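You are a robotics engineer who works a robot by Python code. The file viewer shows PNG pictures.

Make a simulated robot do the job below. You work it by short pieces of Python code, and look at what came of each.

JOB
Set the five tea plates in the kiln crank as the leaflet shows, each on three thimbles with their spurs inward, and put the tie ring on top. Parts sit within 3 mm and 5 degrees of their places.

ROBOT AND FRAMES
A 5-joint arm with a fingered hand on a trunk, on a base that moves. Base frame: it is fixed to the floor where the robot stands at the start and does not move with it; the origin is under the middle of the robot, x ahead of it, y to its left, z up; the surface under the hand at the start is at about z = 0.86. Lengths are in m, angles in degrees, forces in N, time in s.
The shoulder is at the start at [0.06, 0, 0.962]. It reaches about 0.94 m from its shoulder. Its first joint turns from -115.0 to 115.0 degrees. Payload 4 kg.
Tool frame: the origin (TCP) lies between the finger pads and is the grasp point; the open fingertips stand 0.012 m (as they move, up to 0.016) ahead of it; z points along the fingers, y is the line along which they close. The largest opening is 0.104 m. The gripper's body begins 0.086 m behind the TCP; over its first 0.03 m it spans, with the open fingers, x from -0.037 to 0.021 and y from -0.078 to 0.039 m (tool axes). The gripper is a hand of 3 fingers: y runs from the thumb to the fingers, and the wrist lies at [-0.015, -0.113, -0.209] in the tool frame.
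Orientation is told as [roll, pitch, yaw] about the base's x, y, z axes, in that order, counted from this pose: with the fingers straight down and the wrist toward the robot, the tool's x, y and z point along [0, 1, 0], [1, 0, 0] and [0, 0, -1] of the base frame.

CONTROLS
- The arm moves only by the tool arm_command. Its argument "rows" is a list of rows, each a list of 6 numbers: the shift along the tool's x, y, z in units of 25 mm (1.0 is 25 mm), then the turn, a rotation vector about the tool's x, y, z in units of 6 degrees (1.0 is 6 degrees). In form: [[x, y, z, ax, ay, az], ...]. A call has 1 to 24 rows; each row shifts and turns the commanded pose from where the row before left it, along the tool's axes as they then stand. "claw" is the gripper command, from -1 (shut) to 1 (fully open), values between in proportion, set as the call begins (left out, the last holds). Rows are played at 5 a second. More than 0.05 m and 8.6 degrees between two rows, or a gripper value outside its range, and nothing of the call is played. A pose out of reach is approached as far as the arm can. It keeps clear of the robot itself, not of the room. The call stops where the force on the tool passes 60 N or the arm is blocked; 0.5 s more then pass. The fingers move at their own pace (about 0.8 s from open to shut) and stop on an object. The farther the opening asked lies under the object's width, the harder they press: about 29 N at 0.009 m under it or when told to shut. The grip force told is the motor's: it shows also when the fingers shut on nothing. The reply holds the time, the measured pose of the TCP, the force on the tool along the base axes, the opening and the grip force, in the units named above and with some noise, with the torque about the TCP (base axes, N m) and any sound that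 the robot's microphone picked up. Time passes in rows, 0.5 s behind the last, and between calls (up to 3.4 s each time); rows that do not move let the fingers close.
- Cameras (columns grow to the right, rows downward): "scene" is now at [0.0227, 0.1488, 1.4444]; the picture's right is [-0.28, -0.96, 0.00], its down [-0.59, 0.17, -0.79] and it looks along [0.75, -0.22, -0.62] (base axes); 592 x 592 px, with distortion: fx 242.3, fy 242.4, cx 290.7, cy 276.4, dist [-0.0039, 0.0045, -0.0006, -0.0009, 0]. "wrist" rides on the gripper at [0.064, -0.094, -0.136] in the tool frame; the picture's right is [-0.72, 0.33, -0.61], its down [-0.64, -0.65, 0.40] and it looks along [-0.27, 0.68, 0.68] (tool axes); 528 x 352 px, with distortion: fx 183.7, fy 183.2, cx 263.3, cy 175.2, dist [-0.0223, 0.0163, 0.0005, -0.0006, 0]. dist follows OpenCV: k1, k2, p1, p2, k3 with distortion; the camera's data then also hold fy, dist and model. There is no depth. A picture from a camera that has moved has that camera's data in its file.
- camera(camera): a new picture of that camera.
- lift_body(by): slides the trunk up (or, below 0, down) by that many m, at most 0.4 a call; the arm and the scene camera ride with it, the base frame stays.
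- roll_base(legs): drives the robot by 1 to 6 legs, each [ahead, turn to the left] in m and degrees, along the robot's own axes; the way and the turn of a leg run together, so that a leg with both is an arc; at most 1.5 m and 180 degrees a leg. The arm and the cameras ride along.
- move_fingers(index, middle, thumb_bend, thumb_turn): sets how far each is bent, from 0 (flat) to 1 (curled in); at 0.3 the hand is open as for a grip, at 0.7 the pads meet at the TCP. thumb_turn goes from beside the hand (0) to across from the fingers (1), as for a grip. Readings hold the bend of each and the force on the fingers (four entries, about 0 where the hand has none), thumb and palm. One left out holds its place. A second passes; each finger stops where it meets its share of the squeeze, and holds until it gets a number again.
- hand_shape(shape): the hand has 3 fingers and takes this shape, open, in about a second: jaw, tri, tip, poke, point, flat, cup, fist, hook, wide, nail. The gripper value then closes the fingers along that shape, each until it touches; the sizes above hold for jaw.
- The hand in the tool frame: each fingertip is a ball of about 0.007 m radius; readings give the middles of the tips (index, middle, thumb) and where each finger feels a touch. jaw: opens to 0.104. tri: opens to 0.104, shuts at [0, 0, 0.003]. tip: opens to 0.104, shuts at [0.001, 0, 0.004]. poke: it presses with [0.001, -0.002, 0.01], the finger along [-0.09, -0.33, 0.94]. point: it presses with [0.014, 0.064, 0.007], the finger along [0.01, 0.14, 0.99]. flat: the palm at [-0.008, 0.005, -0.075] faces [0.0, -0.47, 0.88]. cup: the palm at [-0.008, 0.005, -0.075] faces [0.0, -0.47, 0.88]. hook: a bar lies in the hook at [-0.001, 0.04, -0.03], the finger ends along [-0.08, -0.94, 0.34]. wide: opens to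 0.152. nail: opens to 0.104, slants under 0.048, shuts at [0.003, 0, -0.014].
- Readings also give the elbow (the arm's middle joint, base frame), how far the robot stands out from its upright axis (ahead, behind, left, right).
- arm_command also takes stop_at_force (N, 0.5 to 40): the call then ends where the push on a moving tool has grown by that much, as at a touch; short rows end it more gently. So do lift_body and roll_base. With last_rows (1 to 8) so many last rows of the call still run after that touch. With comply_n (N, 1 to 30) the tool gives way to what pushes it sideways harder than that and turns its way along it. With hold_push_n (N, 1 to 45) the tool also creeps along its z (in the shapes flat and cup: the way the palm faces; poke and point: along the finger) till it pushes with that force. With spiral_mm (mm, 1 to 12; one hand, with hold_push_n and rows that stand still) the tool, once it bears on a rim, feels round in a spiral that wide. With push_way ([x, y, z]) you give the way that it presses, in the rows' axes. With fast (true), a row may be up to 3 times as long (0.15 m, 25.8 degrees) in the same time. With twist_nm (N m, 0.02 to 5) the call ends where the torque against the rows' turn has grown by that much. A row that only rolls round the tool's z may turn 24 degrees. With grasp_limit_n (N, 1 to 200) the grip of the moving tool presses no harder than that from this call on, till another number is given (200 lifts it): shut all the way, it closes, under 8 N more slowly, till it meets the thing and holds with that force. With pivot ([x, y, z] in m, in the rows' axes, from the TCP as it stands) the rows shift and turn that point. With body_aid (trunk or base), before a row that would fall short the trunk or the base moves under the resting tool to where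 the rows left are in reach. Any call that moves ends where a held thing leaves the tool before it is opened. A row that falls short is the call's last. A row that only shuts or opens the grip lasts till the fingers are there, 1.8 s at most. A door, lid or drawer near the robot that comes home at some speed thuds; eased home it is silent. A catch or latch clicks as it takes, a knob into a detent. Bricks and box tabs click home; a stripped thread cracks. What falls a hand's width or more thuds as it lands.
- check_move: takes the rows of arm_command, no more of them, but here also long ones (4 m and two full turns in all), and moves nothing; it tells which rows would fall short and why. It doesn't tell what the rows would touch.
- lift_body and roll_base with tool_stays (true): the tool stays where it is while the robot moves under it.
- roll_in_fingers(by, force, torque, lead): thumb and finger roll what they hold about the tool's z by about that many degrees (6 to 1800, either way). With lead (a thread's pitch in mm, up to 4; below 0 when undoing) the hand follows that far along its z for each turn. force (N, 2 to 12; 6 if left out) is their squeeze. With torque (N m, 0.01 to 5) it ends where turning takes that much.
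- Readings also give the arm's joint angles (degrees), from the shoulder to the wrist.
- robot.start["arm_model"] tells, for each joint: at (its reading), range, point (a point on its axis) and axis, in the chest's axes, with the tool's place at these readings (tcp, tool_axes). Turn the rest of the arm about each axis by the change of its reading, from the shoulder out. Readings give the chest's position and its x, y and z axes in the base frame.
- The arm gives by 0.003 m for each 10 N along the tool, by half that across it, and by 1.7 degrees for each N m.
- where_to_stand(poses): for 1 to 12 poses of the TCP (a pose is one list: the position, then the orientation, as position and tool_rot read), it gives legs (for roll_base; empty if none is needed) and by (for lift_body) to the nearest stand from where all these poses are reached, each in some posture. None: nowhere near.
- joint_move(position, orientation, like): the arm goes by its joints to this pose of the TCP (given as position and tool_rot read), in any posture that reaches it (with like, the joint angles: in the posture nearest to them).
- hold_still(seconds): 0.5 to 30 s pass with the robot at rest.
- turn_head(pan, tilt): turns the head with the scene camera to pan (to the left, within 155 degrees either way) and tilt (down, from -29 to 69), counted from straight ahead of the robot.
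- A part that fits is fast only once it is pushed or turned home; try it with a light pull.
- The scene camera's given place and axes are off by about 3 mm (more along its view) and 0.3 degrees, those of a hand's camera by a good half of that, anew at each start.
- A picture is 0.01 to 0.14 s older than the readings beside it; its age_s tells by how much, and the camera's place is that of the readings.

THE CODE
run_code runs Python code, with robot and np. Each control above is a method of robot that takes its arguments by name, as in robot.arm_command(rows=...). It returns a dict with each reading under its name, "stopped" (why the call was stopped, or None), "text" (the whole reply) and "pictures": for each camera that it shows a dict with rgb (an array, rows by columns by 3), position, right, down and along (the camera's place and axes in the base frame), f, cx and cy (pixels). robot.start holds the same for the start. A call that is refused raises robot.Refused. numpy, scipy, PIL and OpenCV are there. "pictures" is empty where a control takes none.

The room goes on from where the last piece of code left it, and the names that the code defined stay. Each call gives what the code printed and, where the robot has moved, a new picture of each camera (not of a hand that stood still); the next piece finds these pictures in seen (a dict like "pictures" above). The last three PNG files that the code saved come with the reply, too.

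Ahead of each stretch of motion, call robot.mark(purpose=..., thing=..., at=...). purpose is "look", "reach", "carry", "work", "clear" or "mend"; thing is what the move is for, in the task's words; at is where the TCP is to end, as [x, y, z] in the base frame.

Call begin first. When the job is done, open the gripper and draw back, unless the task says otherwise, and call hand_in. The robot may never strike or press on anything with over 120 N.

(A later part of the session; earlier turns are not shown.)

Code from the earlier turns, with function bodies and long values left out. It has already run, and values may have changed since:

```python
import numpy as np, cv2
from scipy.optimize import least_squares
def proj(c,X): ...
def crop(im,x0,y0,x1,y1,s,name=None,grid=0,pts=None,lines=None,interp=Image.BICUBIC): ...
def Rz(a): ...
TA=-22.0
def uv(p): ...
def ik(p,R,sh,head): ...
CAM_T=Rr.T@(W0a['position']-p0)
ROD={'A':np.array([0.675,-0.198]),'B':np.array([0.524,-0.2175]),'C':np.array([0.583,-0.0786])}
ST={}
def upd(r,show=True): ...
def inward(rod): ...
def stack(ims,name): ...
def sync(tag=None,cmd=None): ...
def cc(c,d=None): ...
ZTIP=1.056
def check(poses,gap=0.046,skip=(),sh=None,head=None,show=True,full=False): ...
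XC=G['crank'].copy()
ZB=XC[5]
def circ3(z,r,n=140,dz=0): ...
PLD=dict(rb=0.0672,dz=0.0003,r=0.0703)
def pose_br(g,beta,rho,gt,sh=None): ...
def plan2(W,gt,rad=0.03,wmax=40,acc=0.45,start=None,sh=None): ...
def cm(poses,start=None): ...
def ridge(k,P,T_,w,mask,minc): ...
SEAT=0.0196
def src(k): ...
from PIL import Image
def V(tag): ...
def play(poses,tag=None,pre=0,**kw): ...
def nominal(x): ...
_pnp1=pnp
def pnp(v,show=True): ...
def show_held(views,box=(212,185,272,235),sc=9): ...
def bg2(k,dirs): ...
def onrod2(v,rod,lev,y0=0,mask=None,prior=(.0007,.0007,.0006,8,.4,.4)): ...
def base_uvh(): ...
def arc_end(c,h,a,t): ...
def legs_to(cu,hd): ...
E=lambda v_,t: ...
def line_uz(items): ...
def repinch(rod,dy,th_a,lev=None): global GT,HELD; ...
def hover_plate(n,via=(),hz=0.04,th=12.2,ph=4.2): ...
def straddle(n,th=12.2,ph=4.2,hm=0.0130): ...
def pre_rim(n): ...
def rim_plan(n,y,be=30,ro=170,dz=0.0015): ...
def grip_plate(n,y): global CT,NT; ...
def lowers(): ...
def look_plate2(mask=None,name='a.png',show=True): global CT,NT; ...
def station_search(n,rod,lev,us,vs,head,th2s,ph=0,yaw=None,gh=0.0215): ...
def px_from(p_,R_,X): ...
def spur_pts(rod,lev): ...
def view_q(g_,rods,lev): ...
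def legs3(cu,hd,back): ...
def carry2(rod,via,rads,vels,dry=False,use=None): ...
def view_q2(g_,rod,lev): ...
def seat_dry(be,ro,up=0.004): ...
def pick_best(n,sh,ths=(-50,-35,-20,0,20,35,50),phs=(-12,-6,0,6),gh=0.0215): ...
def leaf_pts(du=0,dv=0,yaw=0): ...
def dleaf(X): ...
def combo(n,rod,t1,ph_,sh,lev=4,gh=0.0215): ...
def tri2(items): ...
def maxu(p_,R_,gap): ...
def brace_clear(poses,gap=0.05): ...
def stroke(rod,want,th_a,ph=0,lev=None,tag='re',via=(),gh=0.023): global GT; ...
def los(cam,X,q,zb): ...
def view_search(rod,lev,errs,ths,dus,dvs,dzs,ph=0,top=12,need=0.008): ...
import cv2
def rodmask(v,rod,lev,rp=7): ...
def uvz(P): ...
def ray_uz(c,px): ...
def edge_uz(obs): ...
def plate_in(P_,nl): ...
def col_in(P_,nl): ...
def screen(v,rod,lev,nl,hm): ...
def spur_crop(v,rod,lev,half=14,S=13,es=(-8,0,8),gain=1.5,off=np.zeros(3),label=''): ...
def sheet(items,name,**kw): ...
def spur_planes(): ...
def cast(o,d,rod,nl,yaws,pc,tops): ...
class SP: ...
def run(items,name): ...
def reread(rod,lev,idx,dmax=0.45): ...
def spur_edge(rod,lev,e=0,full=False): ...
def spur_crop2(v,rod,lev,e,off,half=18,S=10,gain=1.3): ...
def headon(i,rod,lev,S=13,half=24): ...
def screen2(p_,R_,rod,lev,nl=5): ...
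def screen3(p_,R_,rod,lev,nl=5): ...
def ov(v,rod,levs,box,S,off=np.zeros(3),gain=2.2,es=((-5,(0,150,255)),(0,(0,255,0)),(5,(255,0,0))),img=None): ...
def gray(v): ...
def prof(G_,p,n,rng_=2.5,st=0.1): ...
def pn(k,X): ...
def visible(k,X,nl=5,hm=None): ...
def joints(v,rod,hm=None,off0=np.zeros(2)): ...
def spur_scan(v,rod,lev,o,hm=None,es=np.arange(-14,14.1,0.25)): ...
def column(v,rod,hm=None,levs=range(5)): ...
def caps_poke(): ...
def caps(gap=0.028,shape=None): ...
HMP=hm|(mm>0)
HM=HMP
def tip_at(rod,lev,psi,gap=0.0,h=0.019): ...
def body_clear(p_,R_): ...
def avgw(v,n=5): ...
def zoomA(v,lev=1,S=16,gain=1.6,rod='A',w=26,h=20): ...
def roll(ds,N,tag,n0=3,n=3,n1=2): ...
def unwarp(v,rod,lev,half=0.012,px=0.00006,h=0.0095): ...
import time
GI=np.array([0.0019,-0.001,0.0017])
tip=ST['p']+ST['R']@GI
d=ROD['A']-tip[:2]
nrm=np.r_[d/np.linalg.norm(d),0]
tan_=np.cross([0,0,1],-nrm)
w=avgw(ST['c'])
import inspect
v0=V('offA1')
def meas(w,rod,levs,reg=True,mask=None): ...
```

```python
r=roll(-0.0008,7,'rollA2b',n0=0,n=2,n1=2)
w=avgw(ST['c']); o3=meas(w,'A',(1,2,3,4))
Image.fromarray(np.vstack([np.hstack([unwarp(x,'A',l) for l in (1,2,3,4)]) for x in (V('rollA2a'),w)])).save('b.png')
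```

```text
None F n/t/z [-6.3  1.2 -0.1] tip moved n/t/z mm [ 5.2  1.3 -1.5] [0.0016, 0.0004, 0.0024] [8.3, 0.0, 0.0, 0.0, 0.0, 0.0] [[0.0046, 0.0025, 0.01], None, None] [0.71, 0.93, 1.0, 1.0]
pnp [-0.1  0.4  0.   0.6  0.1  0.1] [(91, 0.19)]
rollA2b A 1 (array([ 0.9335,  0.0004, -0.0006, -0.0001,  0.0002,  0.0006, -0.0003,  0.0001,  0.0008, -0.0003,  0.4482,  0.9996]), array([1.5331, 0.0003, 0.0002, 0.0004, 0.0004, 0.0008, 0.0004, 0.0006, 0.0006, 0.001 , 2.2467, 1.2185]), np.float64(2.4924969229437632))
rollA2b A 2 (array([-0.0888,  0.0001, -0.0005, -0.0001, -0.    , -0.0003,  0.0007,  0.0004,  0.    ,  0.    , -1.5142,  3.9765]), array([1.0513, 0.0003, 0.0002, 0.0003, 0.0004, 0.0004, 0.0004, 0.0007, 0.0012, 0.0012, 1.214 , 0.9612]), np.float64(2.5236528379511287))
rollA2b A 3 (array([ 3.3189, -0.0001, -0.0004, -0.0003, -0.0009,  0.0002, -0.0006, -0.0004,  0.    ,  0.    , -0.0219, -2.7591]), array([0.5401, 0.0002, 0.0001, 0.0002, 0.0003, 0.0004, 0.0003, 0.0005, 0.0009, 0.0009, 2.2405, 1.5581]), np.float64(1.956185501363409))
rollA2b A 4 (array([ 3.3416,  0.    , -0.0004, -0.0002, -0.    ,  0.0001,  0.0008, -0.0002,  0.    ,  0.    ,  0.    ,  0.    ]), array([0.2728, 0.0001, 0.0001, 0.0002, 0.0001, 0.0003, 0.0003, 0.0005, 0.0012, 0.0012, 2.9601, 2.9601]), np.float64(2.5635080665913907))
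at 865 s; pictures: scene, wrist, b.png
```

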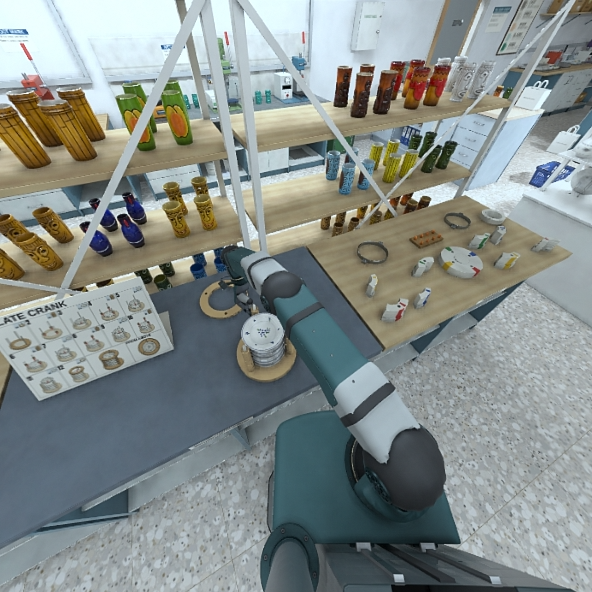

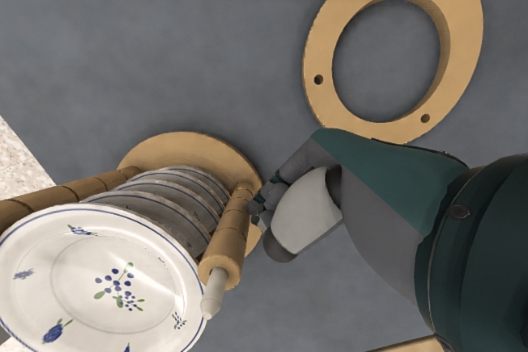

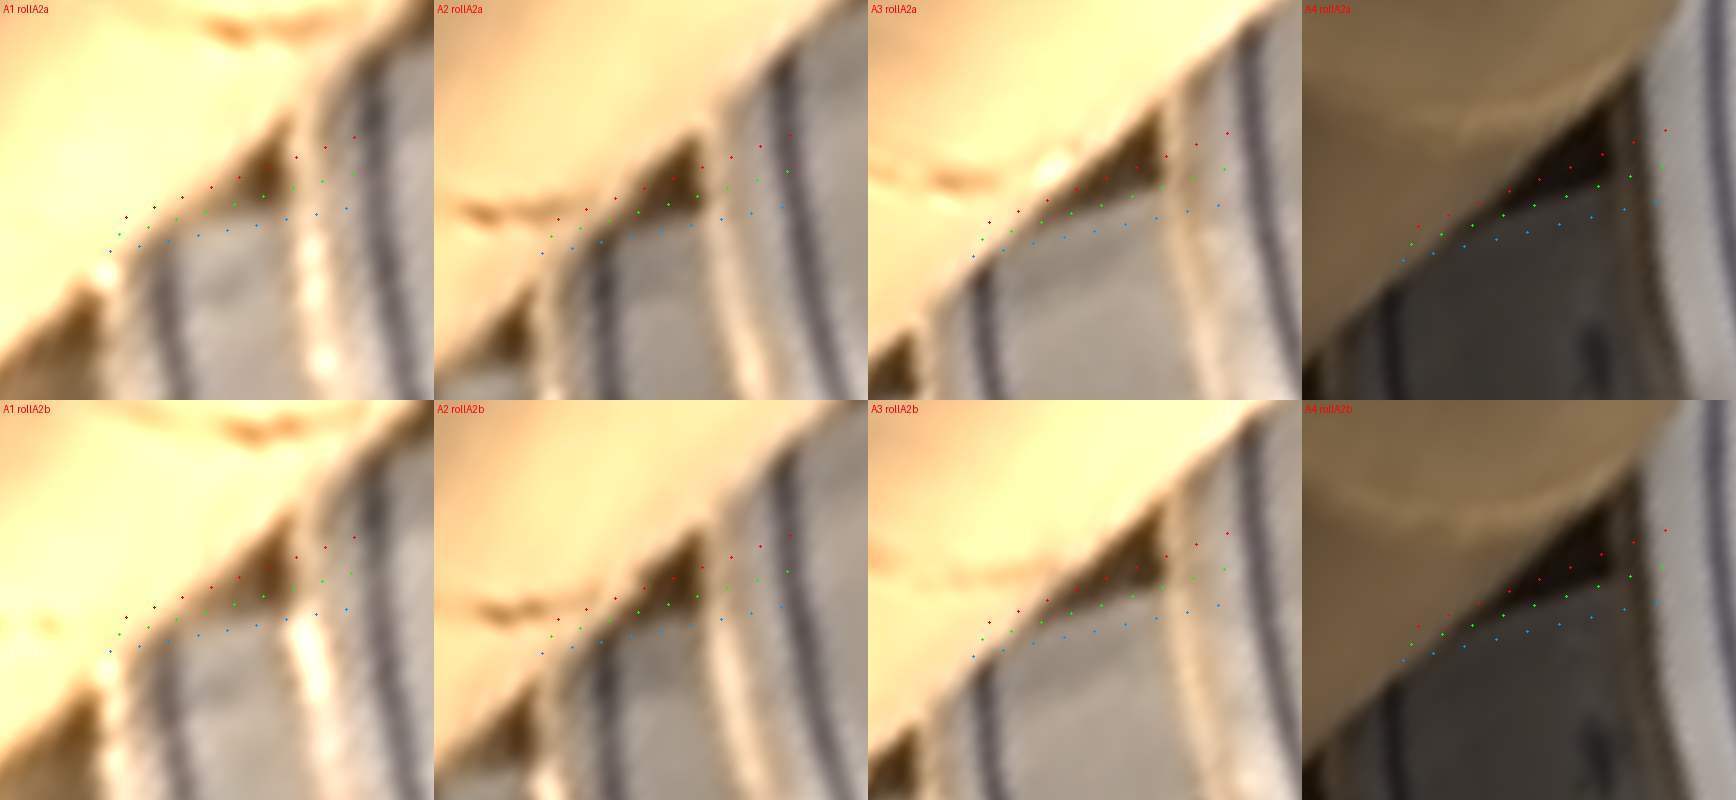

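```python
r=roll(-0.0005,7,'rollA2c',n0=0,n=1,n1=2)
w=avgw(ST['c']); o3=meas(w,'A',(1,2,3,4))
Image.fromarray(np.vstack([np.hstack([unwarp(x,'A',l) for l in (1,2,3,4)]) for x in (V('rollA2b'),w)])).save('b.png')
```

```text
None F n/t/z [-7.   2.3 -0.3] tip moved n/t/z mm [ 6.   1.8 -2.4] [0.0021, 0.0018, 0.0036] [7.5, 0.0, 0.0, 0.0, 0.0, 0.1] [[0.0033, 0.0025, 0.0095], None, None] [0.7, 0.93, 1.0, 1.0]
pnp [ 0.  -0.2 -0.1  0.3  0.2  0.6] [(78, 0.16)]
rollA2c A 1 (array([-0.1045,  0.0004, -0.0005, -0.0001,  0.0002,  0.0003, -0.0005, -0.0004,  0.0008, -0.0003, -0.8734,  0.5607]), array([1.6964, 0.0003, 0.0001, 0.0003, 0.0004, 0.0007, 0.0003, 0.0004, 0.0005, 0.0009, 1.784 , 1.0796]), np.float64(2.272955048244743))
rollA2c A 2 (array([-0.2683,  0.0001, -0.0003, -0.0001, -0.0001, -0.0004,  0.0003, -0.0004,  0.    ,  0.    , -1.2044,  3.0374]), array([1.0901, 0.0004, 0.0002, 0.0003, 0.0004, 0.0005, 0.0005, 0.0009, 0.0011, 0.0011, 1.8317, 0.9404]), np.float64(2.4735360314626655))
rollA2c A 3 (array([ 2.7218,  0.0003, -0.0003, -0.0004, -0.0002,  0.0011, -0.0001, -0.0005,  0.    ,  0.    ,  0.5426,  2.5199]), array([0.5554, 0.0002, 0.0001, 0.0002, 0.0003, 0.0003, 0.0003, 0.0004, 0.0009, 0.0009, 2.0299, 0.8972]), np.float64(1.9643708150486048))
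rollA2c A 4 (array([ 2.7344, -0.0002, -0.0004, -0.0004, -0.0001,  0.    ,  0.0006, -0.0005,  0.    ,  0.    ,  0.    ,  0.    ]), array([0.2876, 0.0002, 0.0001, 0.0002, 0.0001, 0.0003, 0.0003, 0.0005, 0.0012, 0.0012, 2.9772, 2.9772]), np.float64(2.5783577247885208))
at 866 s; pictures: scene, wrist, b.png
```

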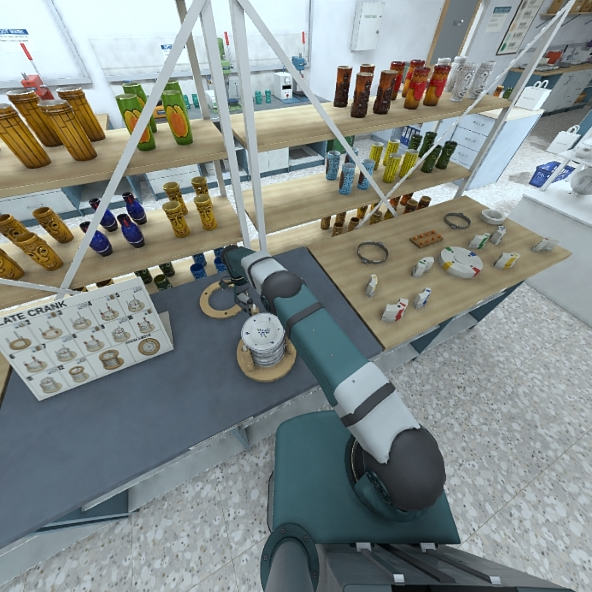

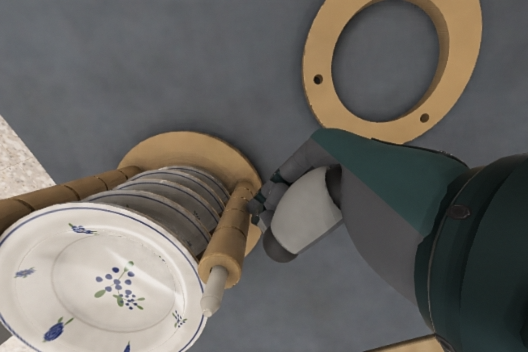

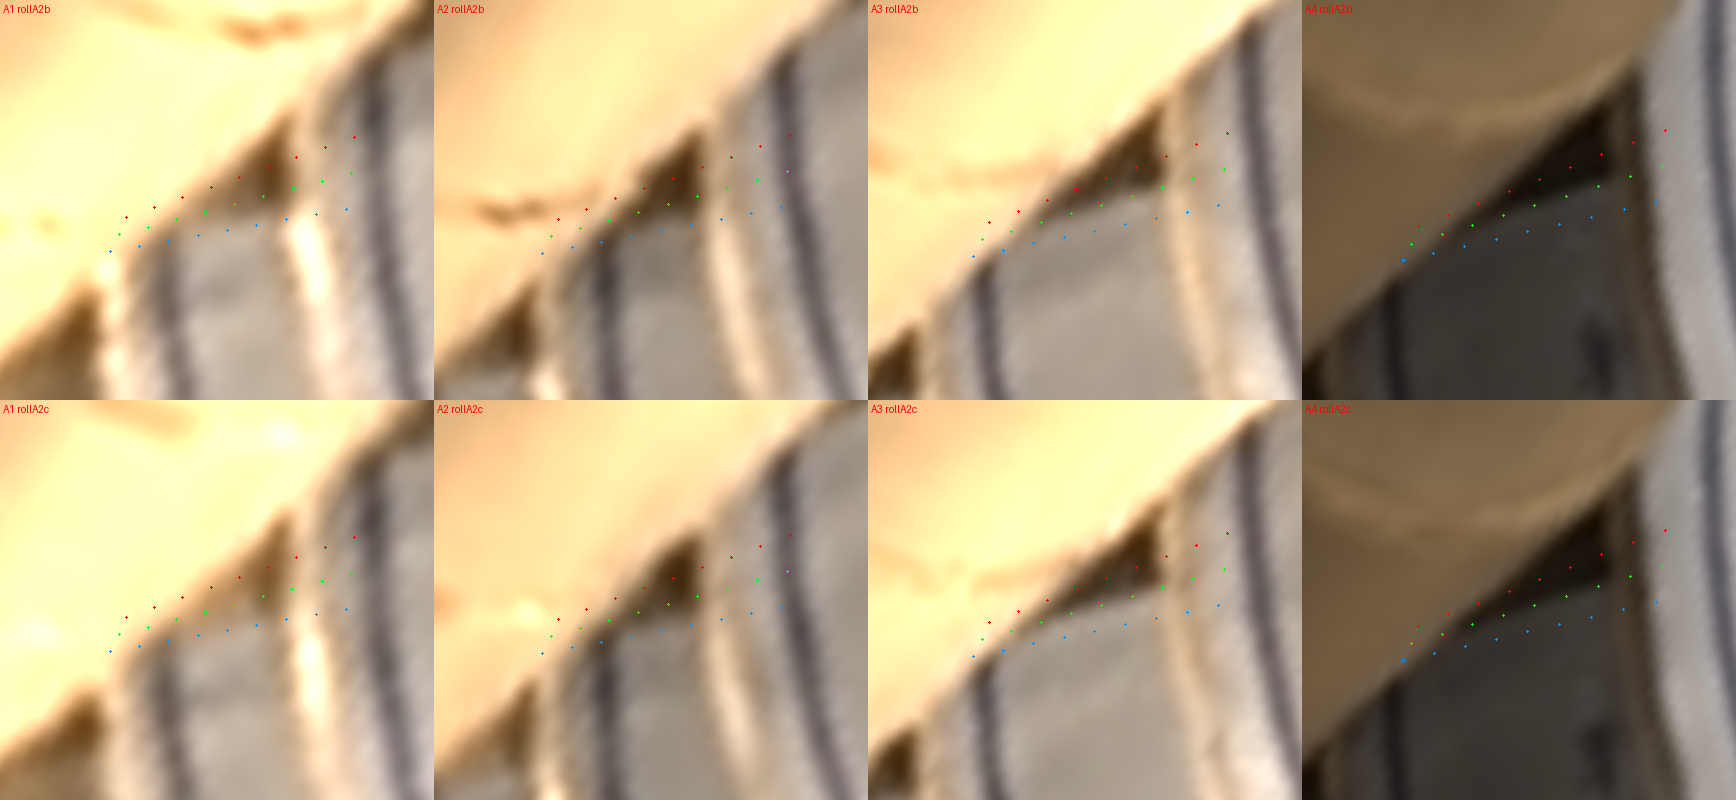

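```python
robot.mark(purpose='clear',thing='third thimble on the far rod',at=[float(x) for x in ST['p']-nrm*0.007])
row=[float(x) for x in ST['R'].T@(-nrm)*0.0035/0.025]+[0,0,0]
r=robot.arm_command(rows=[row,row]); upd(r,False); sync('offA2'); print(r['wrist_force'],r['fingertips'][0],r['bend'],r.get('touch'))
GI=np.array(r['fingertips'][0]); d=uv((ST['p']+ST['R']@GI)[:2]-ROD['A']); print(d)
w=avgw(ST['c']); o3=meas(w,'A',(0,1,2,3,4))
Image.fromarray(np.vstack([np.hstack([unwarp(x,'A',l) for l in (1,2,3,4)]) for x in (V('nearA2'),w)])).save('b.png')
```

```text
[-0.1, -0.3, -0.1] [0.0034, -0.0013, 0.0023] [0.71, 0.93, 1.0, 1.0] None
[0.0191 0.0011]
pnp [-0.6 -0.4 -0.7  0.   0.6  0.5] [(73, 0.2)]
offA2 A 0 (array([-2.5184,  0.0003, -0.0005,  0.    , -0.0004,  0.0001,  0.    ,  0.    , -0.0004, -0.0005,  0.    , -0.1098]), array([3.7769, 0.0003, 0.0001, 0.0003, 0.0004, 0.0005, 0.0011, 0.0011, 0.0005, 0.001 , 2.7714, 1.0907]), np.float64(2.4001090472881015))
offA2 A 1 (array([ 0.1212,  0.0003, -0.0005,  0.0003,  0.0002,  0.001 , -0.0005,  0.0002,  0.0005, -0.0003, -0.6949,  1.2477]), array([1.0742, 0.0003, 0.0001, 0.0004, 0.0004, 0.0007, 0.0004, 0.0005, 0.0006, 0.001 , 2.1131, 1.1035]), np.float64(2.3709033014641165))
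offA2 A 2 (array([-0.1969,  0.0001, -0.0005, -0.0001,  0.0001,  0.0002,  0.0004,  0.0004,  0.    ,  0.    , -1.4073,  3.334 ]), array([1.0059, 0.0003, 0.0001, 0.0003, 0.0004, 0.0005, 0.0004, 0.0009, 0.0012, 0.0012, 1.3267, 0.9597]), np.float64(2.513210494502003))
offA2 A 3 (array([ 1.6898,  0.0002, -0.0003, -0.0003, -0.    ,  0.0002,  0.    ,  0.0001,  0.    ,  0.    ,  0.9524,  0.3083]), array([0.584 , 0.0003, 0.0001, 0.0002, 0.0003, 0.0006, 0.0003, 0.0005, 0.001 , 0.001 , 1.8034, 1.5457]), np.float64(2.080400800767621))
offA2 A 4 (array([ 3.2622, -0.0006, -0.0006, -0.0003, -0.0001,  0.0005, -0.0012,  0.0004,  0.    ,  0.    ,  0.3395,  0.    ]), array([0.2681, 0.0001, 0.0001, 0.0002, 0.0001, 0.0003, 0.0003, 0.0008, 0.0012, 0.0012, 3.0151, 3.029 ]), np.float64(2.6231860690578075))
at 867 s; pictures: scene, wrist, b.png
```

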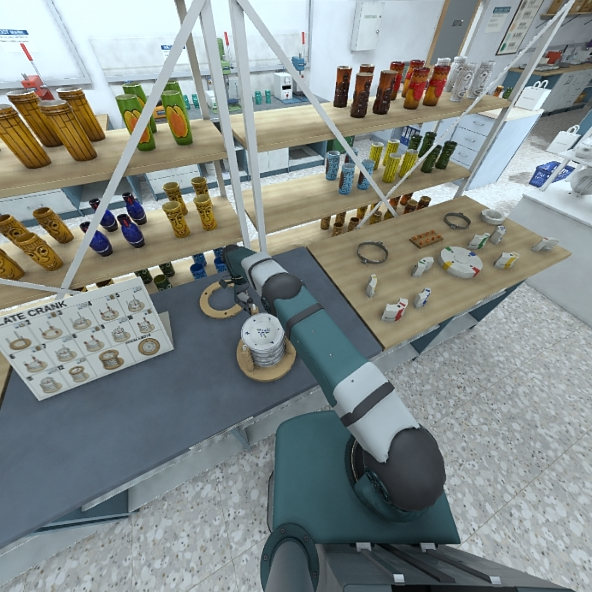

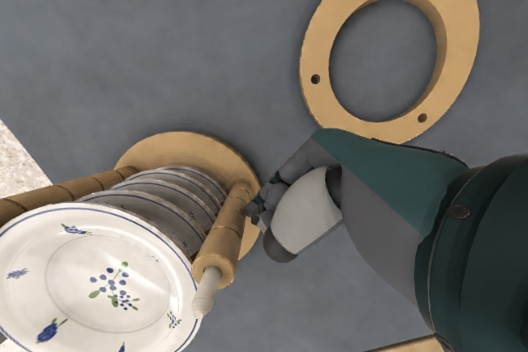

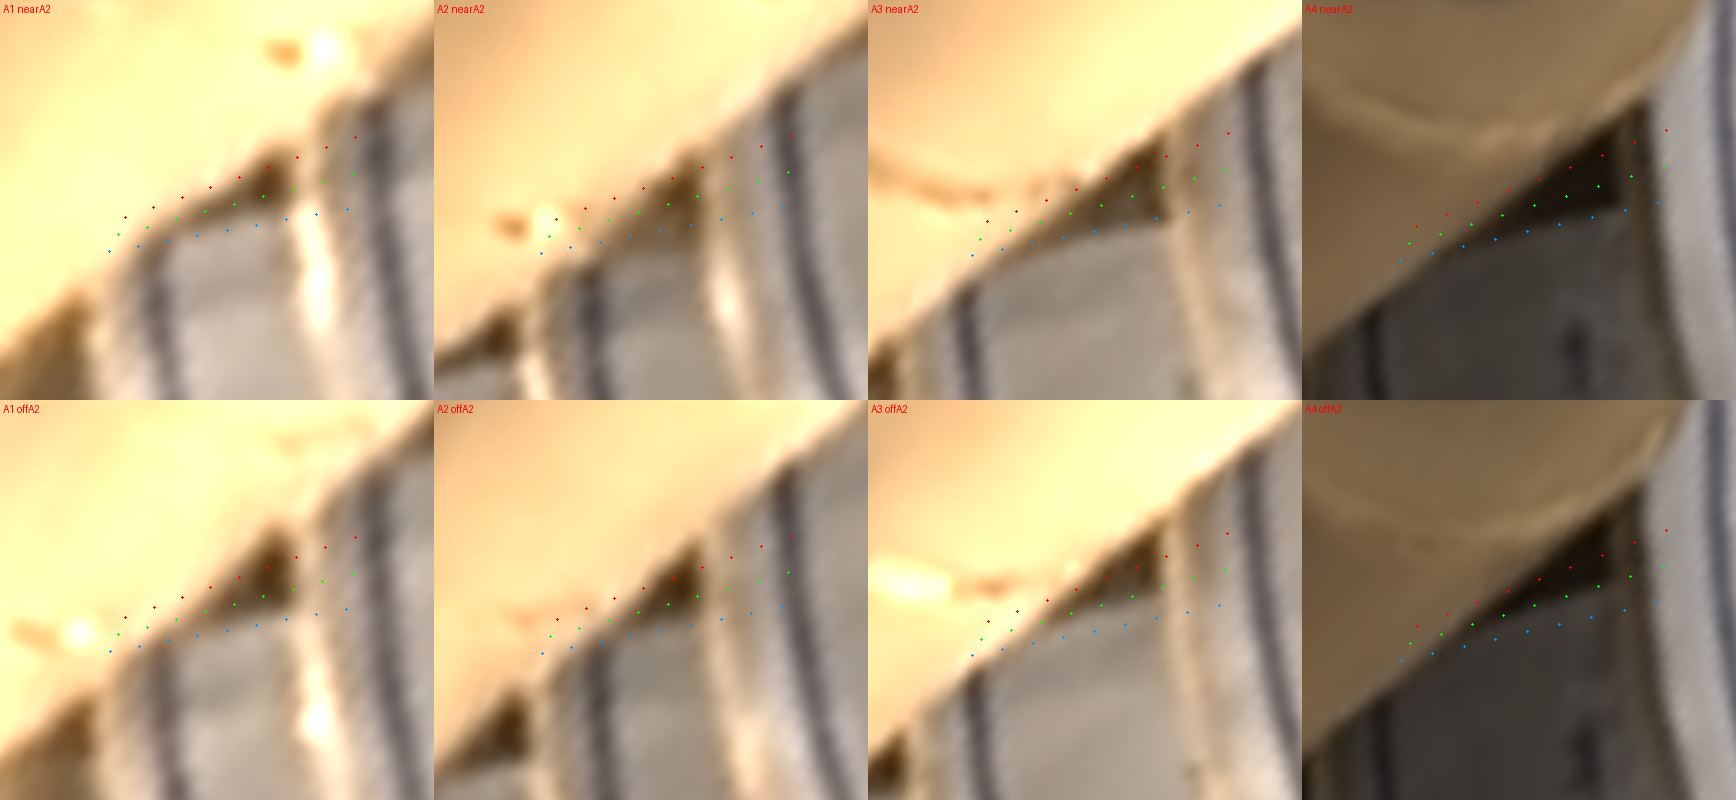

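```python
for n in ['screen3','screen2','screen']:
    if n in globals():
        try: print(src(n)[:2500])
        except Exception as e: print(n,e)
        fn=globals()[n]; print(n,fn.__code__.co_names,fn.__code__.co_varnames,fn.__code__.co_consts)
for t in ['inspA1','inspA2','offA1','offA2']:
    w=V(t); k=cc(w); print(t,'cam uvz',uvz(k['position']),'rel A',uv(np.array(k['position'])[:2]-ROD['A']),'tcp',uvz(w['p']),'along',uvz(k['along']))
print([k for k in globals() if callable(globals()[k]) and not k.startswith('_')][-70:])
```

```text
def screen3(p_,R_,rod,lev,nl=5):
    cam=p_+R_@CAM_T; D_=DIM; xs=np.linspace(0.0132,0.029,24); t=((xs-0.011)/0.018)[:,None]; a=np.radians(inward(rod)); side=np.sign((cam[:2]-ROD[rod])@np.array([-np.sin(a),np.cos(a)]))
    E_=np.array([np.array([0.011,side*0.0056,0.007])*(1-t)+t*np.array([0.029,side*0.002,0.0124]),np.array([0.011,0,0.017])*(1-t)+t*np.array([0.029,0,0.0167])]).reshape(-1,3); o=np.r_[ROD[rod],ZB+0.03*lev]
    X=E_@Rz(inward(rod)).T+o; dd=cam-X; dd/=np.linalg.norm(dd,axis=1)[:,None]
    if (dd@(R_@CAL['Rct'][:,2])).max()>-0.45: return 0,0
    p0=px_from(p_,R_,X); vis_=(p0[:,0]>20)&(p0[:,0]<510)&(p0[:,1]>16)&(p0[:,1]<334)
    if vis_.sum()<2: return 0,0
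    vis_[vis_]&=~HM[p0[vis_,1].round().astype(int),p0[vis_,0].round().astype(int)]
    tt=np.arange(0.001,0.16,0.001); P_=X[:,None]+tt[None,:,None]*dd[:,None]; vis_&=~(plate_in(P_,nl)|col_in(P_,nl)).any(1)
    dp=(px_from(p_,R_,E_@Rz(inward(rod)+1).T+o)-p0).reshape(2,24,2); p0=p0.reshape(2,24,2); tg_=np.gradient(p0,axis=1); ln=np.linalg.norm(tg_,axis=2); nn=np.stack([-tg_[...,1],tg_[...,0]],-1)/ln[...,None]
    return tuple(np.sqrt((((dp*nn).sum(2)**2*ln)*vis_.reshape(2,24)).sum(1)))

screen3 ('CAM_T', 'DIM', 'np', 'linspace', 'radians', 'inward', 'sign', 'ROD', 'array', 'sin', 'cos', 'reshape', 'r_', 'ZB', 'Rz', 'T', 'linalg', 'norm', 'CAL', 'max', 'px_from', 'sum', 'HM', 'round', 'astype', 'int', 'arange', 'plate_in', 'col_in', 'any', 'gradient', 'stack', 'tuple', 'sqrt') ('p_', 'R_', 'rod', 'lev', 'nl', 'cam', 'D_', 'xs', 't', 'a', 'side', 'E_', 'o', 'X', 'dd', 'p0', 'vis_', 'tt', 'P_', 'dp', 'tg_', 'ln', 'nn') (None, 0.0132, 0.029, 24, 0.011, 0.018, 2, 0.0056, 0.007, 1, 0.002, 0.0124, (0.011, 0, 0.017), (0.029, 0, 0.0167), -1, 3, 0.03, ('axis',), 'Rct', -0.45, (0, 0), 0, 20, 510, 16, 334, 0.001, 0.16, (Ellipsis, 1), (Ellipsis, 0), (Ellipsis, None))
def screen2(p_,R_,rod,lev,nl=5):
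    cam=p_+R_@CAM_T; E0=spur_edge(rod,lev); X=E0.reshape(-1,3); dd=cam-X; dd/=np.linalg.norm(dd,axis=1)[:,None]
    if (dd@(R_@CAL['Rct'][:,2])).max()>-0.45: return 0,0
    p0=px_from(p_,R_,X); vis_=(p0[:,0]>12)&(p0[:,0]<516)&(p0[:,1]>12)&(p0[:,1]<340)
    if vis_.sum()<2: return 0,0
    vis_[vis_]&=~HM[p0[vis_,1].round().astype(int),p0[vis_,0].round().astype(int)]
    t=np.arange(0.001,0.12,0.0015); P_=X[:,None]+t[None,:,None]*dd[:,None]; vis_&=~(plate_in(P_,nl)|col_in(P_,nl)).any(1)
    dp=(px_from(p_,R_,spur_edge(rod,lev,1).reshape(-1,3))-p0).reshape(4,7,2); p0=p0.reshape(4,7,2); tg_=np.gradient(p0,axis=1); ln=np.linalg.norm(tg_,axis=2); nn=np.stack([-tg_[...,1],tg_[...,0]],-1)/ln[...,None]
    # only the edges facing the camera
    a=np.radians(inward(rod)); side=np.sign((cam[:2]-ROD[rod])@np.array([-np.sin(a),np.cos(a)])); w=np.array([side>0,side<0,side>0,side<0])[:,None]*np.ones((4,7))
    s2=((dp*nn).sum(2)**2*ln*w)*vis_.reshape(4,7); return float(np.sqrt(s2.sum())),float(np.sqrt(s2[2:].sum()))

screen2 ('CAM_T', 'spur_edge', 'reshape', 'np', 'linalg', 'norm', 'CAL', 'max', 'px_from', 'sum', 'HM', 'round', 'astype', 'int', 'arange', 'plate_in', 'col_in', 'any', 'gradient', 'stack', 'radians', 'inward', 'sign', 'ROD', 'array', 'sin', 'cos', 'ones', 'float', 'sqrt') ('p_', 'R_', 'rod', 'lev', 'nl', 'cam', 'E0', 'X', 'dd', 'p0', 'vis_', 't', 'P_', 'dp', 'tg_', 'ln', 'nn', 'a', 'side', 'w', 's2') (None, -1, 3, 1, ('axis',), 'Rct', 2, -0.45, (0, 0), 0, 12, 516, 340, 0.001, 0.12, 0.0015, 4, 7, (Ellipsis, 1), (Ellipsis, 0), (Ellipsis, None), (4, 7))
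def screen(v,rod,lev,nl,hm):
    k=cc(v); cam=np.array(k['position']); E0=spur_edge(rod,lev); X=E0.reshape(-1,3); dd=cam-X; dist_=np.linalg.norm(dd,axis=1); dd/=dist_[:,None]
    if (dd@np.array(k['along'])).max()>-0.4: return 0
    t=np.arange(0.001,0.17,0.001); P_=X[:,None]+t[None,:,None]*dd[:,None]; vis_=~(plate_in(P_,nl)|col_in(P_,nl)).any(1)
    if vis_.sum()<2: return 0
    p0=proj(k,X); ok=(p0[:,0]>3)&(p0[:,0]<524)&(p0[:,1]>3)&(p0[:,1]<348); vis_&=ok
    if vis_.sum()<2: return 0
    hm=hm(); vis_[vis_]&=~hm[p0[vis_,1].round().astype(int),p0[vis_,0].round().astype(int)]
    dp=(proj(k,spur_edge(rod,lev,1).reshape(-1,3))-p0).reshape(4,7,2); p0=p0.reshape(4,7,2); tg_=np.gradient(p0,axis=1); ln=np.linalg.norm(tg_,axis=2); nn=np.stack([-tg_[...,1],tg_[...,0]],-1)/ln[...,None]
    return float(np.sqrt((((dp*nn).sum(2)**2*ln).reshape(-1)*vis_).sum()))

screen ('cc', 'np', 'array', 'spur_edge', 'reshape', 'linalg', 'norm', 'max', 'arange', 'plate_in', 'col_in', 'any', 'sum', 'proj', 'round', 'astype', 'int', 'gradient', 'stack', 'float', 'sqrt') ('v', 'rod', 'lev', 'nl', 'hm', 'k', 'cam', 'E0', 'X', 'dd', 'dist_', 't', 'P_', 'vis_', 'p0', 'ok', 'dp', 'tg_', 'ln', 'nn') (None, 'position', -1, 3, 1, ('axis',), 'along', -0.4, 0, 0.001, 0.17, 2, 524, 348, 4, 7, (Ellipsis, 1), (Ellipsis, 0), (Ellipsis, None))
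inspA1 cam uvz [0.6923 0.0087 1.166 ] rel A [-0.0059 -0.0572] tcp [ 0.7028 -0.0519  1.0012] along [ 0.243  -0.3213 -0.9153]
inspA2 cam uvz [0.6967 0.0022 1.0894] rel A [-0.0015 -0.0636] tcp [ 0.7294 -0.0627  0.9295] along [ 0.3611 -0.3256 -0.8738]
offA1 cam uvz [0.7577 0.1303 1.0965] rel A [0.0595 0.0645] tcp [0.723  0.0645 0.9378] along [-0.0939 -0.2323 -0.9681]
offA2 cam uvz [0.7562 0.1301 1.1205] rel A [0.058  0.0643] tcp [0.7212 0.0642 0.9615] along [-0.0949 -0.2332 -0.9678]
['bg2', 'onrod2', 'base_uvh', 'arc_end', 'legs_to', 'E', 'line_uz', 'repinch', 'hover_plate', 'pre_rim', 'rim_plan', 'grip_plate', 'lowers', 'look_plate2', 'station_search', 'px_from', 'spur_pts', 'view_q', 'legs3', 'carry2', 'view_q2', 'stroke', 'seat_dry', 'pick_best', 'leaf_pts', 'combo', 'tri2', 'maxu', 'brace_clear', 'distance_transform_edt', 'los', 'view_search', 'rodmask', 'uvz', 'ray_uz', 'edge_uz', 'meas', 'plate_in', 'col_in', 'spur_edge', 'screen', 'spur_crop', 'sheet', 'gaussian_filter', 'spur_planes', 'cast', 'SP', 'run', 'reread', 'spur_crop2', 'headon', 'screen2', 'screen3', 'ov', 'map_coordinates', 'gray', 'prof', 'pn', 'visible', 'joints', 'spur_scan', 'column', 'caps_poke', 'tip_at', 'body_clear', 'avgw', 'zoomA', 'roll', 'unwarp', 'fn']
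at 867 s; pictures: none, as the robot has not moved
```

```python
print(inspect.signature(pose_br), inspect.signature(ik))
HM_save=HM.copy(); HM=HMP|cv2.dilate(HMP.astype(np.uint8),np.ones((9,9),np.uint8)).astype(bool)
for t in ['inspA1','inspA2','offA1','offA2']:
    w=V(t); print(t,[np.round(screen3(w['p'],w['R'],'A',l),2).tolist() for l in range(5)])
def xy(u_,v_): return (Rz(TA)@np.array([u_,v_,0]))[:2]
print(uv(xy(0.6,0.1)))
t0=time.time(); RES=[]
rng=np.random.default_rng(1)
while time.time()-t0<45:
    rod=rng.choice(['B','C']); side=rng.choice([-1,1]); a=np.radians(inward(rod)); ex=np.array([np.cos(a),np.sin(a)]); ey=np.array([-np.sin(a),np.cos(a)])
    cam=np.r_[ROD[rod]+ey*side*rng.uniform(0.03,0.11)+ex*rng.uniform(-0.05,0.02),rng.uniform(1.06,1.18)]
    be=rng.uniform(-25,70); ro=rng.uniform(-100,100)
    try: p_,R_=pose_br(cam,be,ro,CAM_T)[:2]
    except Exception: continue
    if p_[2]<0.89: continue
    s4=screen3(p_,R_,rod,4)
    if max(s4)<0.5: continue
    q=ik(p_,R_,ST['sh'],ST['head'])
    if q is None: continue
    try: cl=body_clear(p_,R_)[0]
    except Exception: continue
    if cl<18: continue
    sc_={r_:[float(np.hypot(*screen3(p_,R_,r_,l))) for l in range(5)] for r_ in 'BC'}
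    RES.append((rod,side,cam,be,ro,cl,sc_,p_))
print(len(RES))
for rod in 'BC':
    for side in (-1,1):
        L=sorted([x for x in RES if x[0]==rod and x[1]==side],key=lambda x:-min(x[6][rod][1:]))[:4]
        for x in L: print(rod,side,uvz(x[2]).round(3),'be',round(x[3]),'ro',round(x[4]),'cl',x[5],'tcp',uvz(x[7]).round(3),{k:np.round(v,2).tolist() for k,v in x[6].items()})
```

```text
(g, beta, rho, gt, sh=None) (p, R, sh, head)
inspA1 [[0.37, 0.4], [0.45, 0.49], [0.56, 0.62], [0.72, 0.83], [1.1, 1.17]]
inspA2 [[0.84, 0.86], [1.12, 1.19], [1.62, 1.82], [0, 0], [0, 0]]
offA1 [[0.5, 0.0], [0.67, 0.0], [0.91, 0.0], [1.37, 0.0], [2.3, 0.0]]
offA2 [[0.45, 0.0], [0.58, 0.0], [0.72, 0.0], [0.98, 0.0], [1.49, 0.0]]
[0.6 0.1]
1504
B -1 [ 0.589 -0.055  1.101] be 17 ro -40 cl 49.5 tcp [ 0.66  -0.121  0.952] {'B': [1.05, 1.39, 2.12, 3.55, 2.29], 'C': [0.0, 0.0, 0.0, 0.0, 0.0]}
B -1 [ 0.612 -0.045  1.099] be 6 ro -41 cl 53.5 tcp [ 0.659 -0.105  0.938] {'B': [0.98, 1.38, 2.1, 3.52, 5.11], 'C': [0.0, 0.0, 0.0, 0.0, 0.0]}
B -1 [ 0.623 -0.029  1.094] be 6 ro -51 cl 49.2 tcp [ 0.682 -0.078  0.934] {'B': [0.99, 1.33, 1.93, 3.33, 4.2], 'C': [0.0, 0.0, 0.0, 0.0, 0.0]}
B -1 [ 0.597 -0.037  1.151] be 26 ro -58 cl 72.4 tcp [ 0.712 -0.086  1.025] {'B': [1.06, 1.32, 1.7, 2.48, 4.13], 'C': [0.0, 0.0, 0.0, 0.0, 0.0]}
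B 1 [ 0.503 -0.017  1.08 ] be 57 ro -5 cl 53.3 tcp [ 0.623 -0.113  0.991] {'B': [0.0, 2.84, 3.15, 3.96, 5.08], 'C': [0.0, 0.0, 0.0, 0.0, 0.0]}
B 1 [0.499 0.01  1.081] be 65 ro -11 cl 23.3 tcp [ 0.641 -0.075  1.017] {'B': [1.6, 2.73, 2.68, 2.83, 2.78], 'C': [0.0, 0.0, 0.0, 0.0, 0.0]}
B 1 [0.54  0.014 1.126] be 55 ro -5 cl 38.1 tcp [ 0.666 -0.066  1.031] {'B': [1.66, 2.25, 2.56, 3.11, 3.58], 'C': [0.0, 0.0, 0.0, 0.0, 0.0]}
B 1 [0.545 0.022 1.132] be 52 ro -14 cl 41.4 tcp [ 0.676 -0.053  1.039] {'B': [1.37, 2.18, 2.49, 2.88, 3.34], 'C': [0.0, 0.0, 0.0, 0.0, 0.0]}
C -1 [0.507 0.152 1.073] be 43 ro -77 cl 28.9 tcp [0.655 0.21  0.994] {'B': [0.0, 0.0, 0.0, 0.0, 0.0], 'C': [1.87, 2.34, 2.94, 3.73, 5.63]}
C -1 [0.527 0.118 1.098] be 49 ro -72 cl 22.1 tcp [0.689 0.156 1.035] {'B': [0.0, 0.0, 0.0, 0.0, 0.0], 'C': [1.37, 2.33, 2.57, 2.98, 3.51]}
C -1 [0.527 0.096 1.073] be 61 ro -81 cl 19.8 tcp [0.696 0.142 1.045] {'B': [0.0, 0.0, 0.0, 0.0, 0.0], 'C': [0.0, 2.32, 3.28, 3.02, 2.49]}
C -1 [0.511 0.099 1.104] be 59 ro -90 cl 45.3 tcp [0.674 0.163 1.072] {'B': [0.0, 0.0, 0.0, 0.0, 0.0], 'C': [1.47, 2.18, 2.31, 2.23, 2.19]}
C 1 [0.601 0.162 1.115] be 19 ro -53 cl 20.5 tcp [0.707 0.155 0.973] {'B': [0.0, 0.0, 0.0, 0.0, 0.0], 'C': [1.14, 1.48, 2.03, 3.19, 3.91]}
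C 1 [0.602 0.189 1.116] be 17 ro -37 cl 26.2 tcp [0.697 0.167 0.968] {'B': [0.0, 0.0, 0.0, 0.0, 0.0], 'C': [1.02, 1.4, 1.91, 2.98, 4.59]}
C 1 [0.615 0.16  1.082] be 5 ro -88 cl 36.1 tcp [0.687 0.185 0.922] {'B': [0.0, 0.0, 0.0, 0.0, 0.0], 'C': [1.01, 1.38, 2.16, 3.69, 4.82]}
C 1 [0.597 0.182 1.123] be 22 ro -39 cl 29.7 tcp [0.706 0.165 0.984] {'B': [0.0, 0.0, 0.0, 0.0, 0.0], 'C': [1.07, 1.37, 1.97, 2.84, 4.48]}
at 867 s; pictures: none, as the robot has not moved
```

```python
t0=time.time(); RES2=[]
while time.time()-t0<50:
    cam=np.r_[xy(rng.uniform(0.44,0.56),rng.uniform(0.03,0.10)),rng.uniform(1.06,1.2)]
    be=rng.uniform(20,85); ro=rng.uniform(-110,60)
    try: p_,R_=pose_br(cam,be,ro,CAM_T)[:2]
    except Exception: continue
    if p_[2]<0.89: continue
    if min(max(screen3(p_,R_,r_,4)) for r_ in 'BC')<0.4: continue
    q=ik(p_,R_,ST['sh'],ST['head'])
    if q is None: continue
    try: cl=body_clear(p_,R_)[0]
    except Exception: continue
    if cl<15: continue
    sc_={r_:[float(np.hypot(*screen3(p_,R_,r_,l))) for l in range(5)] for r_ in 'BC'}
    RES2.append((cam,be,ro,cl,sc_,p_,q['q']))
print(len(RES2))
for key in (lambda x:-min(min(x[4]['B'][1:]),min(x[4]['C'][1:])),lambda x:-min(min(x[4]['B'][3:]),min(x[4]['C'][3:]))):
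    for x in sorted(RES2,key=key)[:6]: print(uvz(x[0]).round(3),'be',round(x[1]),'ro',round(x[2]),'cl',x[3],'tcp',uvz(x[5]).round(3),{k:np.round(v,2).tolist() for k,v in x[4].items()},np.round(x[6]))
    print()
```

```text
684
[0.482 0.079 1.111] be 57 ro -54 cl 35.8 tcp [0.652 0.076 1.061] {'B': [0.0, 0.99, 1.28, 1.24, 1.06], 'C': [1.1, 1.09, 1.12, 1.06, 1.01]} [-38.  26.   0. 140.   0. -42. -54.]
[0.482 0.069 1.115] be 55 ro -55 cl 35.8 tcp [0.651 0.063 1.061] {'B': [0.58, 1.21, 1.22, 1.21, 1.13], 'C': [0.99, 0.99, 0.97, 0.93, 0.9]} [-37.  25.   0. 140.   0. -40. -55.]
[0.479 0.067 1.156] be 54 ro -49 cl 55.4 tcp [0.644 0.051 1.093] {'B': [0.88, 0.98, 1.0, 1.02, 1.01], 'C': [0.86, 0.88, 0.9, 0.9, 0.88]} [-35.  17.   0. 141.   0. -31. -49.]
[0.467 0.088 1.123] be 62 ro -36 cl 52.8 tcp [0.636 0.065 1.075] {'B': [1.07, 1.04, 1.0, 0.92, 0.86], 'C': [0.8, 1.16, 1.18, 1.16, 1.1]} [-36.  24.   0. 145.   0. -51. -36.]
[0.468 0.088 1.149] be 60 ro -34 cl 65.3 tcp [0.634 0.062 1.093] {'B': [0.94, 0.93, 0.92, 0.89, 0.83], 'C': [0.72, 1.07, 1.06, 1.09, 1.09]} [-36.  18.   0. 145.   0. -43. -34.]
[0.466 0.069 1.091] be 67 ro -49 cl 39.7 tcp [0.642 0.055 1.067] {'B': [0.0, 1.06, 1.39, 1.24, 1.01], 'C': [0.48, 1.32, 1.16, 1.02, 0.83]} [-36.  29.   0. 146.   0. -62. -49.]

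[0.494 0.064 1.134] be 62 ro -50 cl 45.1 tcp [0.666 0.048 1.096] {'B': [0.0, 0.0, 0.0, 1.35, 1.75], 'C': [0.0, 0.0, 1.17, 1.46, 1.33]} [-35.  22.   0. 141.   0. -44. -50.]
[0.483 0.062 1.148] be 61 ro -37 cl 61.4 tcp [0.65  0.025 1.099] {'B': [0.0, 0.98, 1.34, 1.3, 1.23], 'C': [0.0, 0.0, 0.0, 1.27, 1.26]} [-31.  19.   0. 144.   0. -44. -37.]
[0.498 0.069 1.184] be 56 ro -43 cl 72.0 tcp [0.663 0.043 1.123] {'B': [0.0, 0.0, 0.0, 1.21, 1.34], 'C': [0.0, 0.0, 0.0, 1.25, 1.27]} [-33.  14.   0. 138.   0. -28. -43.]
[0.468 0.065 1.126] be 72 ro -42 cl 64.3 tcp [0.643 0.039 1.111] {'B': [0.0, 0.0, 0.0, 1.66, 1.44], 'C': [0.0, 0.0, 0.0, 1.14, 1.25]} [-33.  22.   0. 148.   0. -62. -42.]
[0.486 0.069 1.087] be 67 ro -34 cl 26.7 tcp [0.656 0.033 1.052] {'B': [0.0, 1.53, 1.57, 1.33, 1.07], 'C': [0.0, 0.0, 1.2, 1.45, 1.19]} [-32.  33.   0. 143.   0. -63. -34.]
[0.469 0.051 1.115] be 73 ro -43 cl 49.5 tcp [0.643 0.018 1.104] {'B': [0.0, 0.0, 0.0, 1.75, 1.48], 'C': [0.0, 0.0, 0.0, 1.05, 1.13]} [-31.  24.   0. 149.   0. -66. -43.]
at 867 s; pictures: none, as the robot has not moved
```

```python
def plates_fit(views,levs=range(5),zs=0.0005,ws=(3,2,1.2),show=None,hm=None):
    out={}; allp={id(w):[] for w in views}
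    for l in levs:
        z0=ZB+0.03*l+SEAT; y=np.r_[XC[:2],z0,0,0]
        for w_ in ws:
            obs=[]
            for w in views:
                k=cc(w); P,T_=circ3(y,PLD['rb'],n=240); m=w.get('hm',HMP if hm is None else hm); e,n_,ok=ridge(k,P,T_,w_,m,8)
                dd=np.array(k['position'])-P; dd/=np.linalg.norm(dd,axis=1)[:,None]; tt=np.arange(0.008,0.2,0.001); P_=P[:,None]+tt[None,:,None]*dd[:,None]
                r_=np.hypot(P_[...,0]-XC[0],P_[...,1]-XC[1]); occ=np.zeros(len(P),bool)
                for l2 in range(l+1,5): z=P_[...,2]-(ZB+0.03*l2+SEAT); occ|=((r_<0.0735)&(z<0.002)&(z>-0.004)).any(1)
                for q in ROD.values():
                    rr=np.hypot(P_[...,0]-q[0],P_[...,1]-q[1]); occ|=((rr<0.0145)&(P_[...,2]<ZB+0.152)|(rr<0.007)&(P_[...,2]<ZTIP)).any(1)
                if w.get('ringon'): occ|=((r_>0.066)&(r_<0.107)&(P_[...,2]>ZB+0.148)&(P_[...,2]<ZB+0.164)).any(1)
                obs.append((k,e,n_,ok&~occ))
            def f_(x): return np.r_[np.concatenate([((proj(k,circ3(np.r_[x,0,0],PLD['rb'],n=240)[0])-e)*n_).sum(1)[ok] for k,e,n_,ok in obs]),(x[2]-z0)/zs*1.0]
            s=least_squares(f_,y[:3],x_scale=.001,loss='soft_l1',f_scale=0.25*w_); y[:3]=s.x
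        cov=np.linalg.inv(s.jac.T@s.jac+np.eye(3)*1e2); off=uv(y[:2]-XC[:2])*1000
        print('plate',l+1,'off uv',off.round(1),'dz',round((y[2]-z0)*1000,1),'n',[int(o[3].sum()) for o in obs],'res',np.median(np.abs(s.fun)).round(2),'sd',(np.sqrt(np.diag(cov))*1000).round(2)); out[l]=y.copy()
        for w,o in zip(views,obs): allp[id(w)]+=list(o[1][o[3]])
    if show: stack([np.array(crop(np.clip(w['rgb']*1.4,0,255),0,0,528,352,3,pts=allp[id(w)])) for w in views[:2]],show)
    return out
_=plates_fit([V('nearA2'),V('offA1')]); print()
_=plates_fit([V('offA2'),V('rollA2c')],show='a.png')
```

```text
plate 1 off uv [-1.  -1.3] dz -0.0 n [2, 3] res 0.11 sd [2.46 3.54 0.5 ]
plate 2 off uv [-2.5  1.6] dz -0.0 n [20, 25] res 0.04 sd [0.69 0.71 0.5 ]
plate 3 off uv [-0.1 -1.2] dz 0.0 n [19, 30] res 0.04 sd [0.58 0.51 0.5 ]
plate 4 off uv [-0.9 -1.2] dz 0.0 n [17, 28] res 0.04 sd [0.64 0.42 0.49]
plate 5 off uv [-1.1  1.9] dz 0.1 n [93, 47] res 0.05 sd [0.19 0.11 0.16]

plate 1 off uv [-0.8 -1.2] dz -0.0 n [4, 0] res 0.02 sd [ 7.81 13.5   0.5 ]
plate 2 off uv [-2.3  1.4] dz -0.0 n [24, 22] res 0.07 sd [0.66 0.82 0.5 ]
plate 3 off uv [-0.3 -1.7] dz -0.0 n [22, 18] res 0.08 sd [0.75 0.86 0.5 ]
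plate 4 off uv [-1.  -1.4] dz 0.0 n [21, 17] res 0.12 sd [0.86 0.69 0.5 ]
plate 5 off uv [-1.   1.7] dz 0.2 n [98, 110] res 0.15 sd [0.14 0.08 0.12]
at 867 s; pictures: none, as the robot has not moved
```

```python
def lookscore(x):
    cam=np.r_[xy(x[0],x[1]),x[2]]
    try: p_,R_=pose_br(cam,x[3],x[4],CAM_T)[:2]
    except Exception: return -1,None
    q=ik(p_,R_,ST['sh'],ST['head'])
    if q is None or q['q'][3]>143: return -1,None
    cl=body_clear(p_,R_)[0]
    if cl<25: return -1,None
    sc_=np.array([[float(np.hypot(*screen3(p_,R_,r_,l))) for l in range(5)] for r_ in 'BC'])
    return min(sc_[:,1:].min(),1.25*sc_[:,0].min())+0.2*sc_[:,3:].mean(),(sc_,cl,p_,R_,q['q'])
best=np.array([0.482,0.069,1.125,55,-53.]); bs,bi=lookscore(best); t0=time.time()
while time.time()-t0<35:
    x=best+rng.normal(size=5)*[0.006,0.005,0.01,3,5]*rng.choice([0.4,1,2]); s_,i_=lookscore(x)
    if s_>bs: best,bs,bi=x,s_,i_
print(best.round(3),bs,bi[0].round(2),bi[1],uvz(bi[2]),np.round(bi[4]))
LK=bi; tipL=bi[2]+bi[3]@GI
W=[[*xy(0.732,0.068),0.975,-16,-17,0.08],[*xy(0.742,0.068),1.06,8,-25,0.2],[*xy(0.715,0.066),1.10,32,-40,0.2],[*tipL,best[3],best[4],0.15]]
P=plan2(W,GI,rad=[0.012,0.04,0.04]); print(len(P))
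for p in P:
    q=ik(*p,ST['sh'],ST['head']); tp=p[0]+p[1]@GI; print(uvz(tp).round(3),body_clear(*p),None if q is None else np.round(q['q']), 'tipA',round((np.linalg.norm(tp[:2]-ROD['A'])-0.0195)*1000,1))
cm(P)
```

```text
[  0.491   0.07    1.117  57.388 -43.217] 1.3740563266522894 [[0.96 1.28 1.28 1.25 1.16]
 [0.91 1.21 1.27 1.23 1.14]] 25.7 [0.6574 0.0448 1.0606] [-34.  26.   0. 140.   0. -43. -43.]
13
[0.722 0.067 0.966] (np.float64(14.9), np.str_('thumb')) [-33.  75.   0.  43.   0.  80. -17.] tipA 4.4
[0.732 0.068 0.981] (np.float64(22.2), np.str_('thumb')) [-33.  71.   0.  48.   0.  76. -18.] tipA 14.8
[0.736 0.068 1.006] (np.float64(22.8), np.str_('thumb')) [-33.  62.   0.  60.   0.  65. -20.] tipA 18.0
[0.739 0.068 1.032] (np.float64(28.3), np.str_('thumb')) [-33.  53.   0.  70.   0.  56. -22.] tipA 21.1
[0.739 0.068 1.054] (np.float64(37.2), np.str_('thumb')) [-34.  46.   0.  80.   0.  47. -25.] tipA 21.0
[0.734 0.067 1.07 ] (np.float64(45.2), np.str_('thumb')) [-34.  40.   0.  89.   0.  38. -29.] tipA 16.8
[0.728 0.067 1.081] (np.float64(44.9), np.str_('finger')) [-34.  34.   0.  97.   0.  28. -33.] tipA 9.8
[0.719 0.066 1.09 ] (np.float64(45.3), np.str_('finger')) [-34.  29.   0. 105.   0.  18. -37.] tipA 1.3
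[0.707 0.063 1.091] (np.float64(40.5), np.str_('finger')) [-35.  25.   0. 115.   0.   6. -40.] tipA -10.4
[0.69  0.057 1.082] (np.float64(28.9), np.str_('finger')) [-34.  23.   0. 124.   0. -10. -41.] tipA -8.0
[0.672 0.051 1.069] (np.float64(20.0), np.str_('finger')) [-34.  23.   0. 133.   0. -27. -42.] tipA 10.4
[0.66  0.047 1.06 ] (np.float64(23.0), np.str_('finger')) [-34.  25.   0. 138.   0. -39. -43.] tipA 23.2
[0.656 0.045 1.057] (np.float64(25.7), np.str_('finger')) [-34.  26.   0. 140.   0. -43. -43.] tipA 27.5
every row is in reach
fingertips at the last pose, as now bent (base frame): [[0.625, -0.204, 1.057], [0.61, -0.19, 1.103], [0.61, -0.181, 1.09]]
at 867 s; pictures: scene, wrist
```

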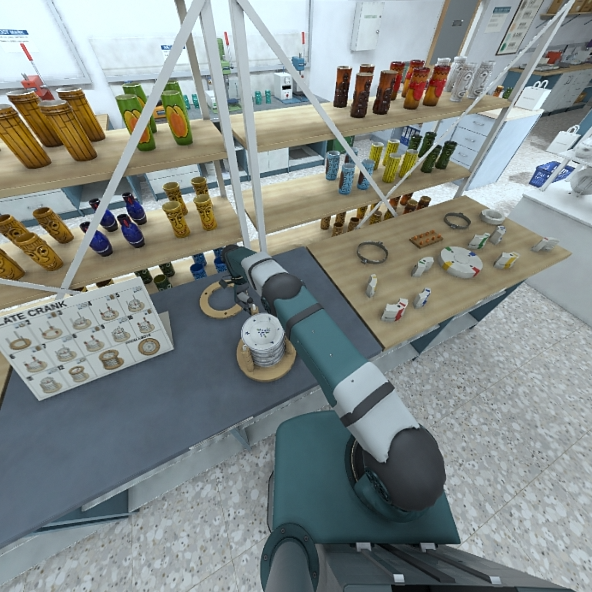

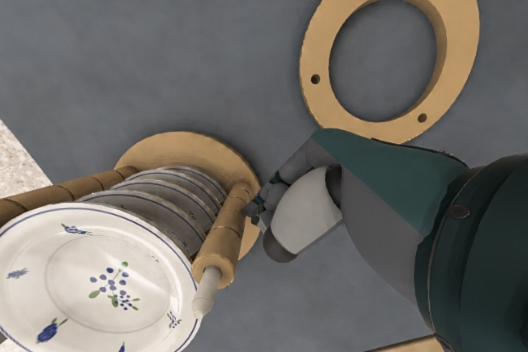

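```python
W=[[*xy(0.732,0.068),0.975,-16,-17,0.08],[*xy(0.742,0.068),1.06,8,-25,0.2],[*xy(0.712,0.060),1.112,32,-40,0.2],[*(tipL+[0,0,0.002]),best[3],best[4],0.15]]
P=plan2(W,GI,rad=[0.012,0.04,0.04]); print(min(body_clear(*p) for p in P[1:])); check(P[2:])
robot.mark(purpose='look',thing='spurs of the two near thimble columns and the plates',at=[float(x) for x in P[-1][0]])
r=play(P,'inspBC')
v=avgw(ST['c'],8)
stack([np.array(crop(np.clip(v['avg']*1.4,0,255).astype(np.uint8),0,0,528,352,3))],'a.png')
```

```text
(np.float64(22.2), np.str_('thumb'))
11 rows; joint margins [ 78.  39.   7.  50. 129.] | clear: rodA 17(itip@8) sA 21(thumb@0) pl 30(itip@10) rodB 47(thumb@10) sB 59(thumb@10)
t 869.9 F [0.6, 0.0, -0.2] gap 0.0 0.1  {'stops so far': 1}
  err mm [1.3 0.4 1.9] deg [-0.17  0.21  0.3 ]
at 870 s; pictures: scene, wrist, a.png
```

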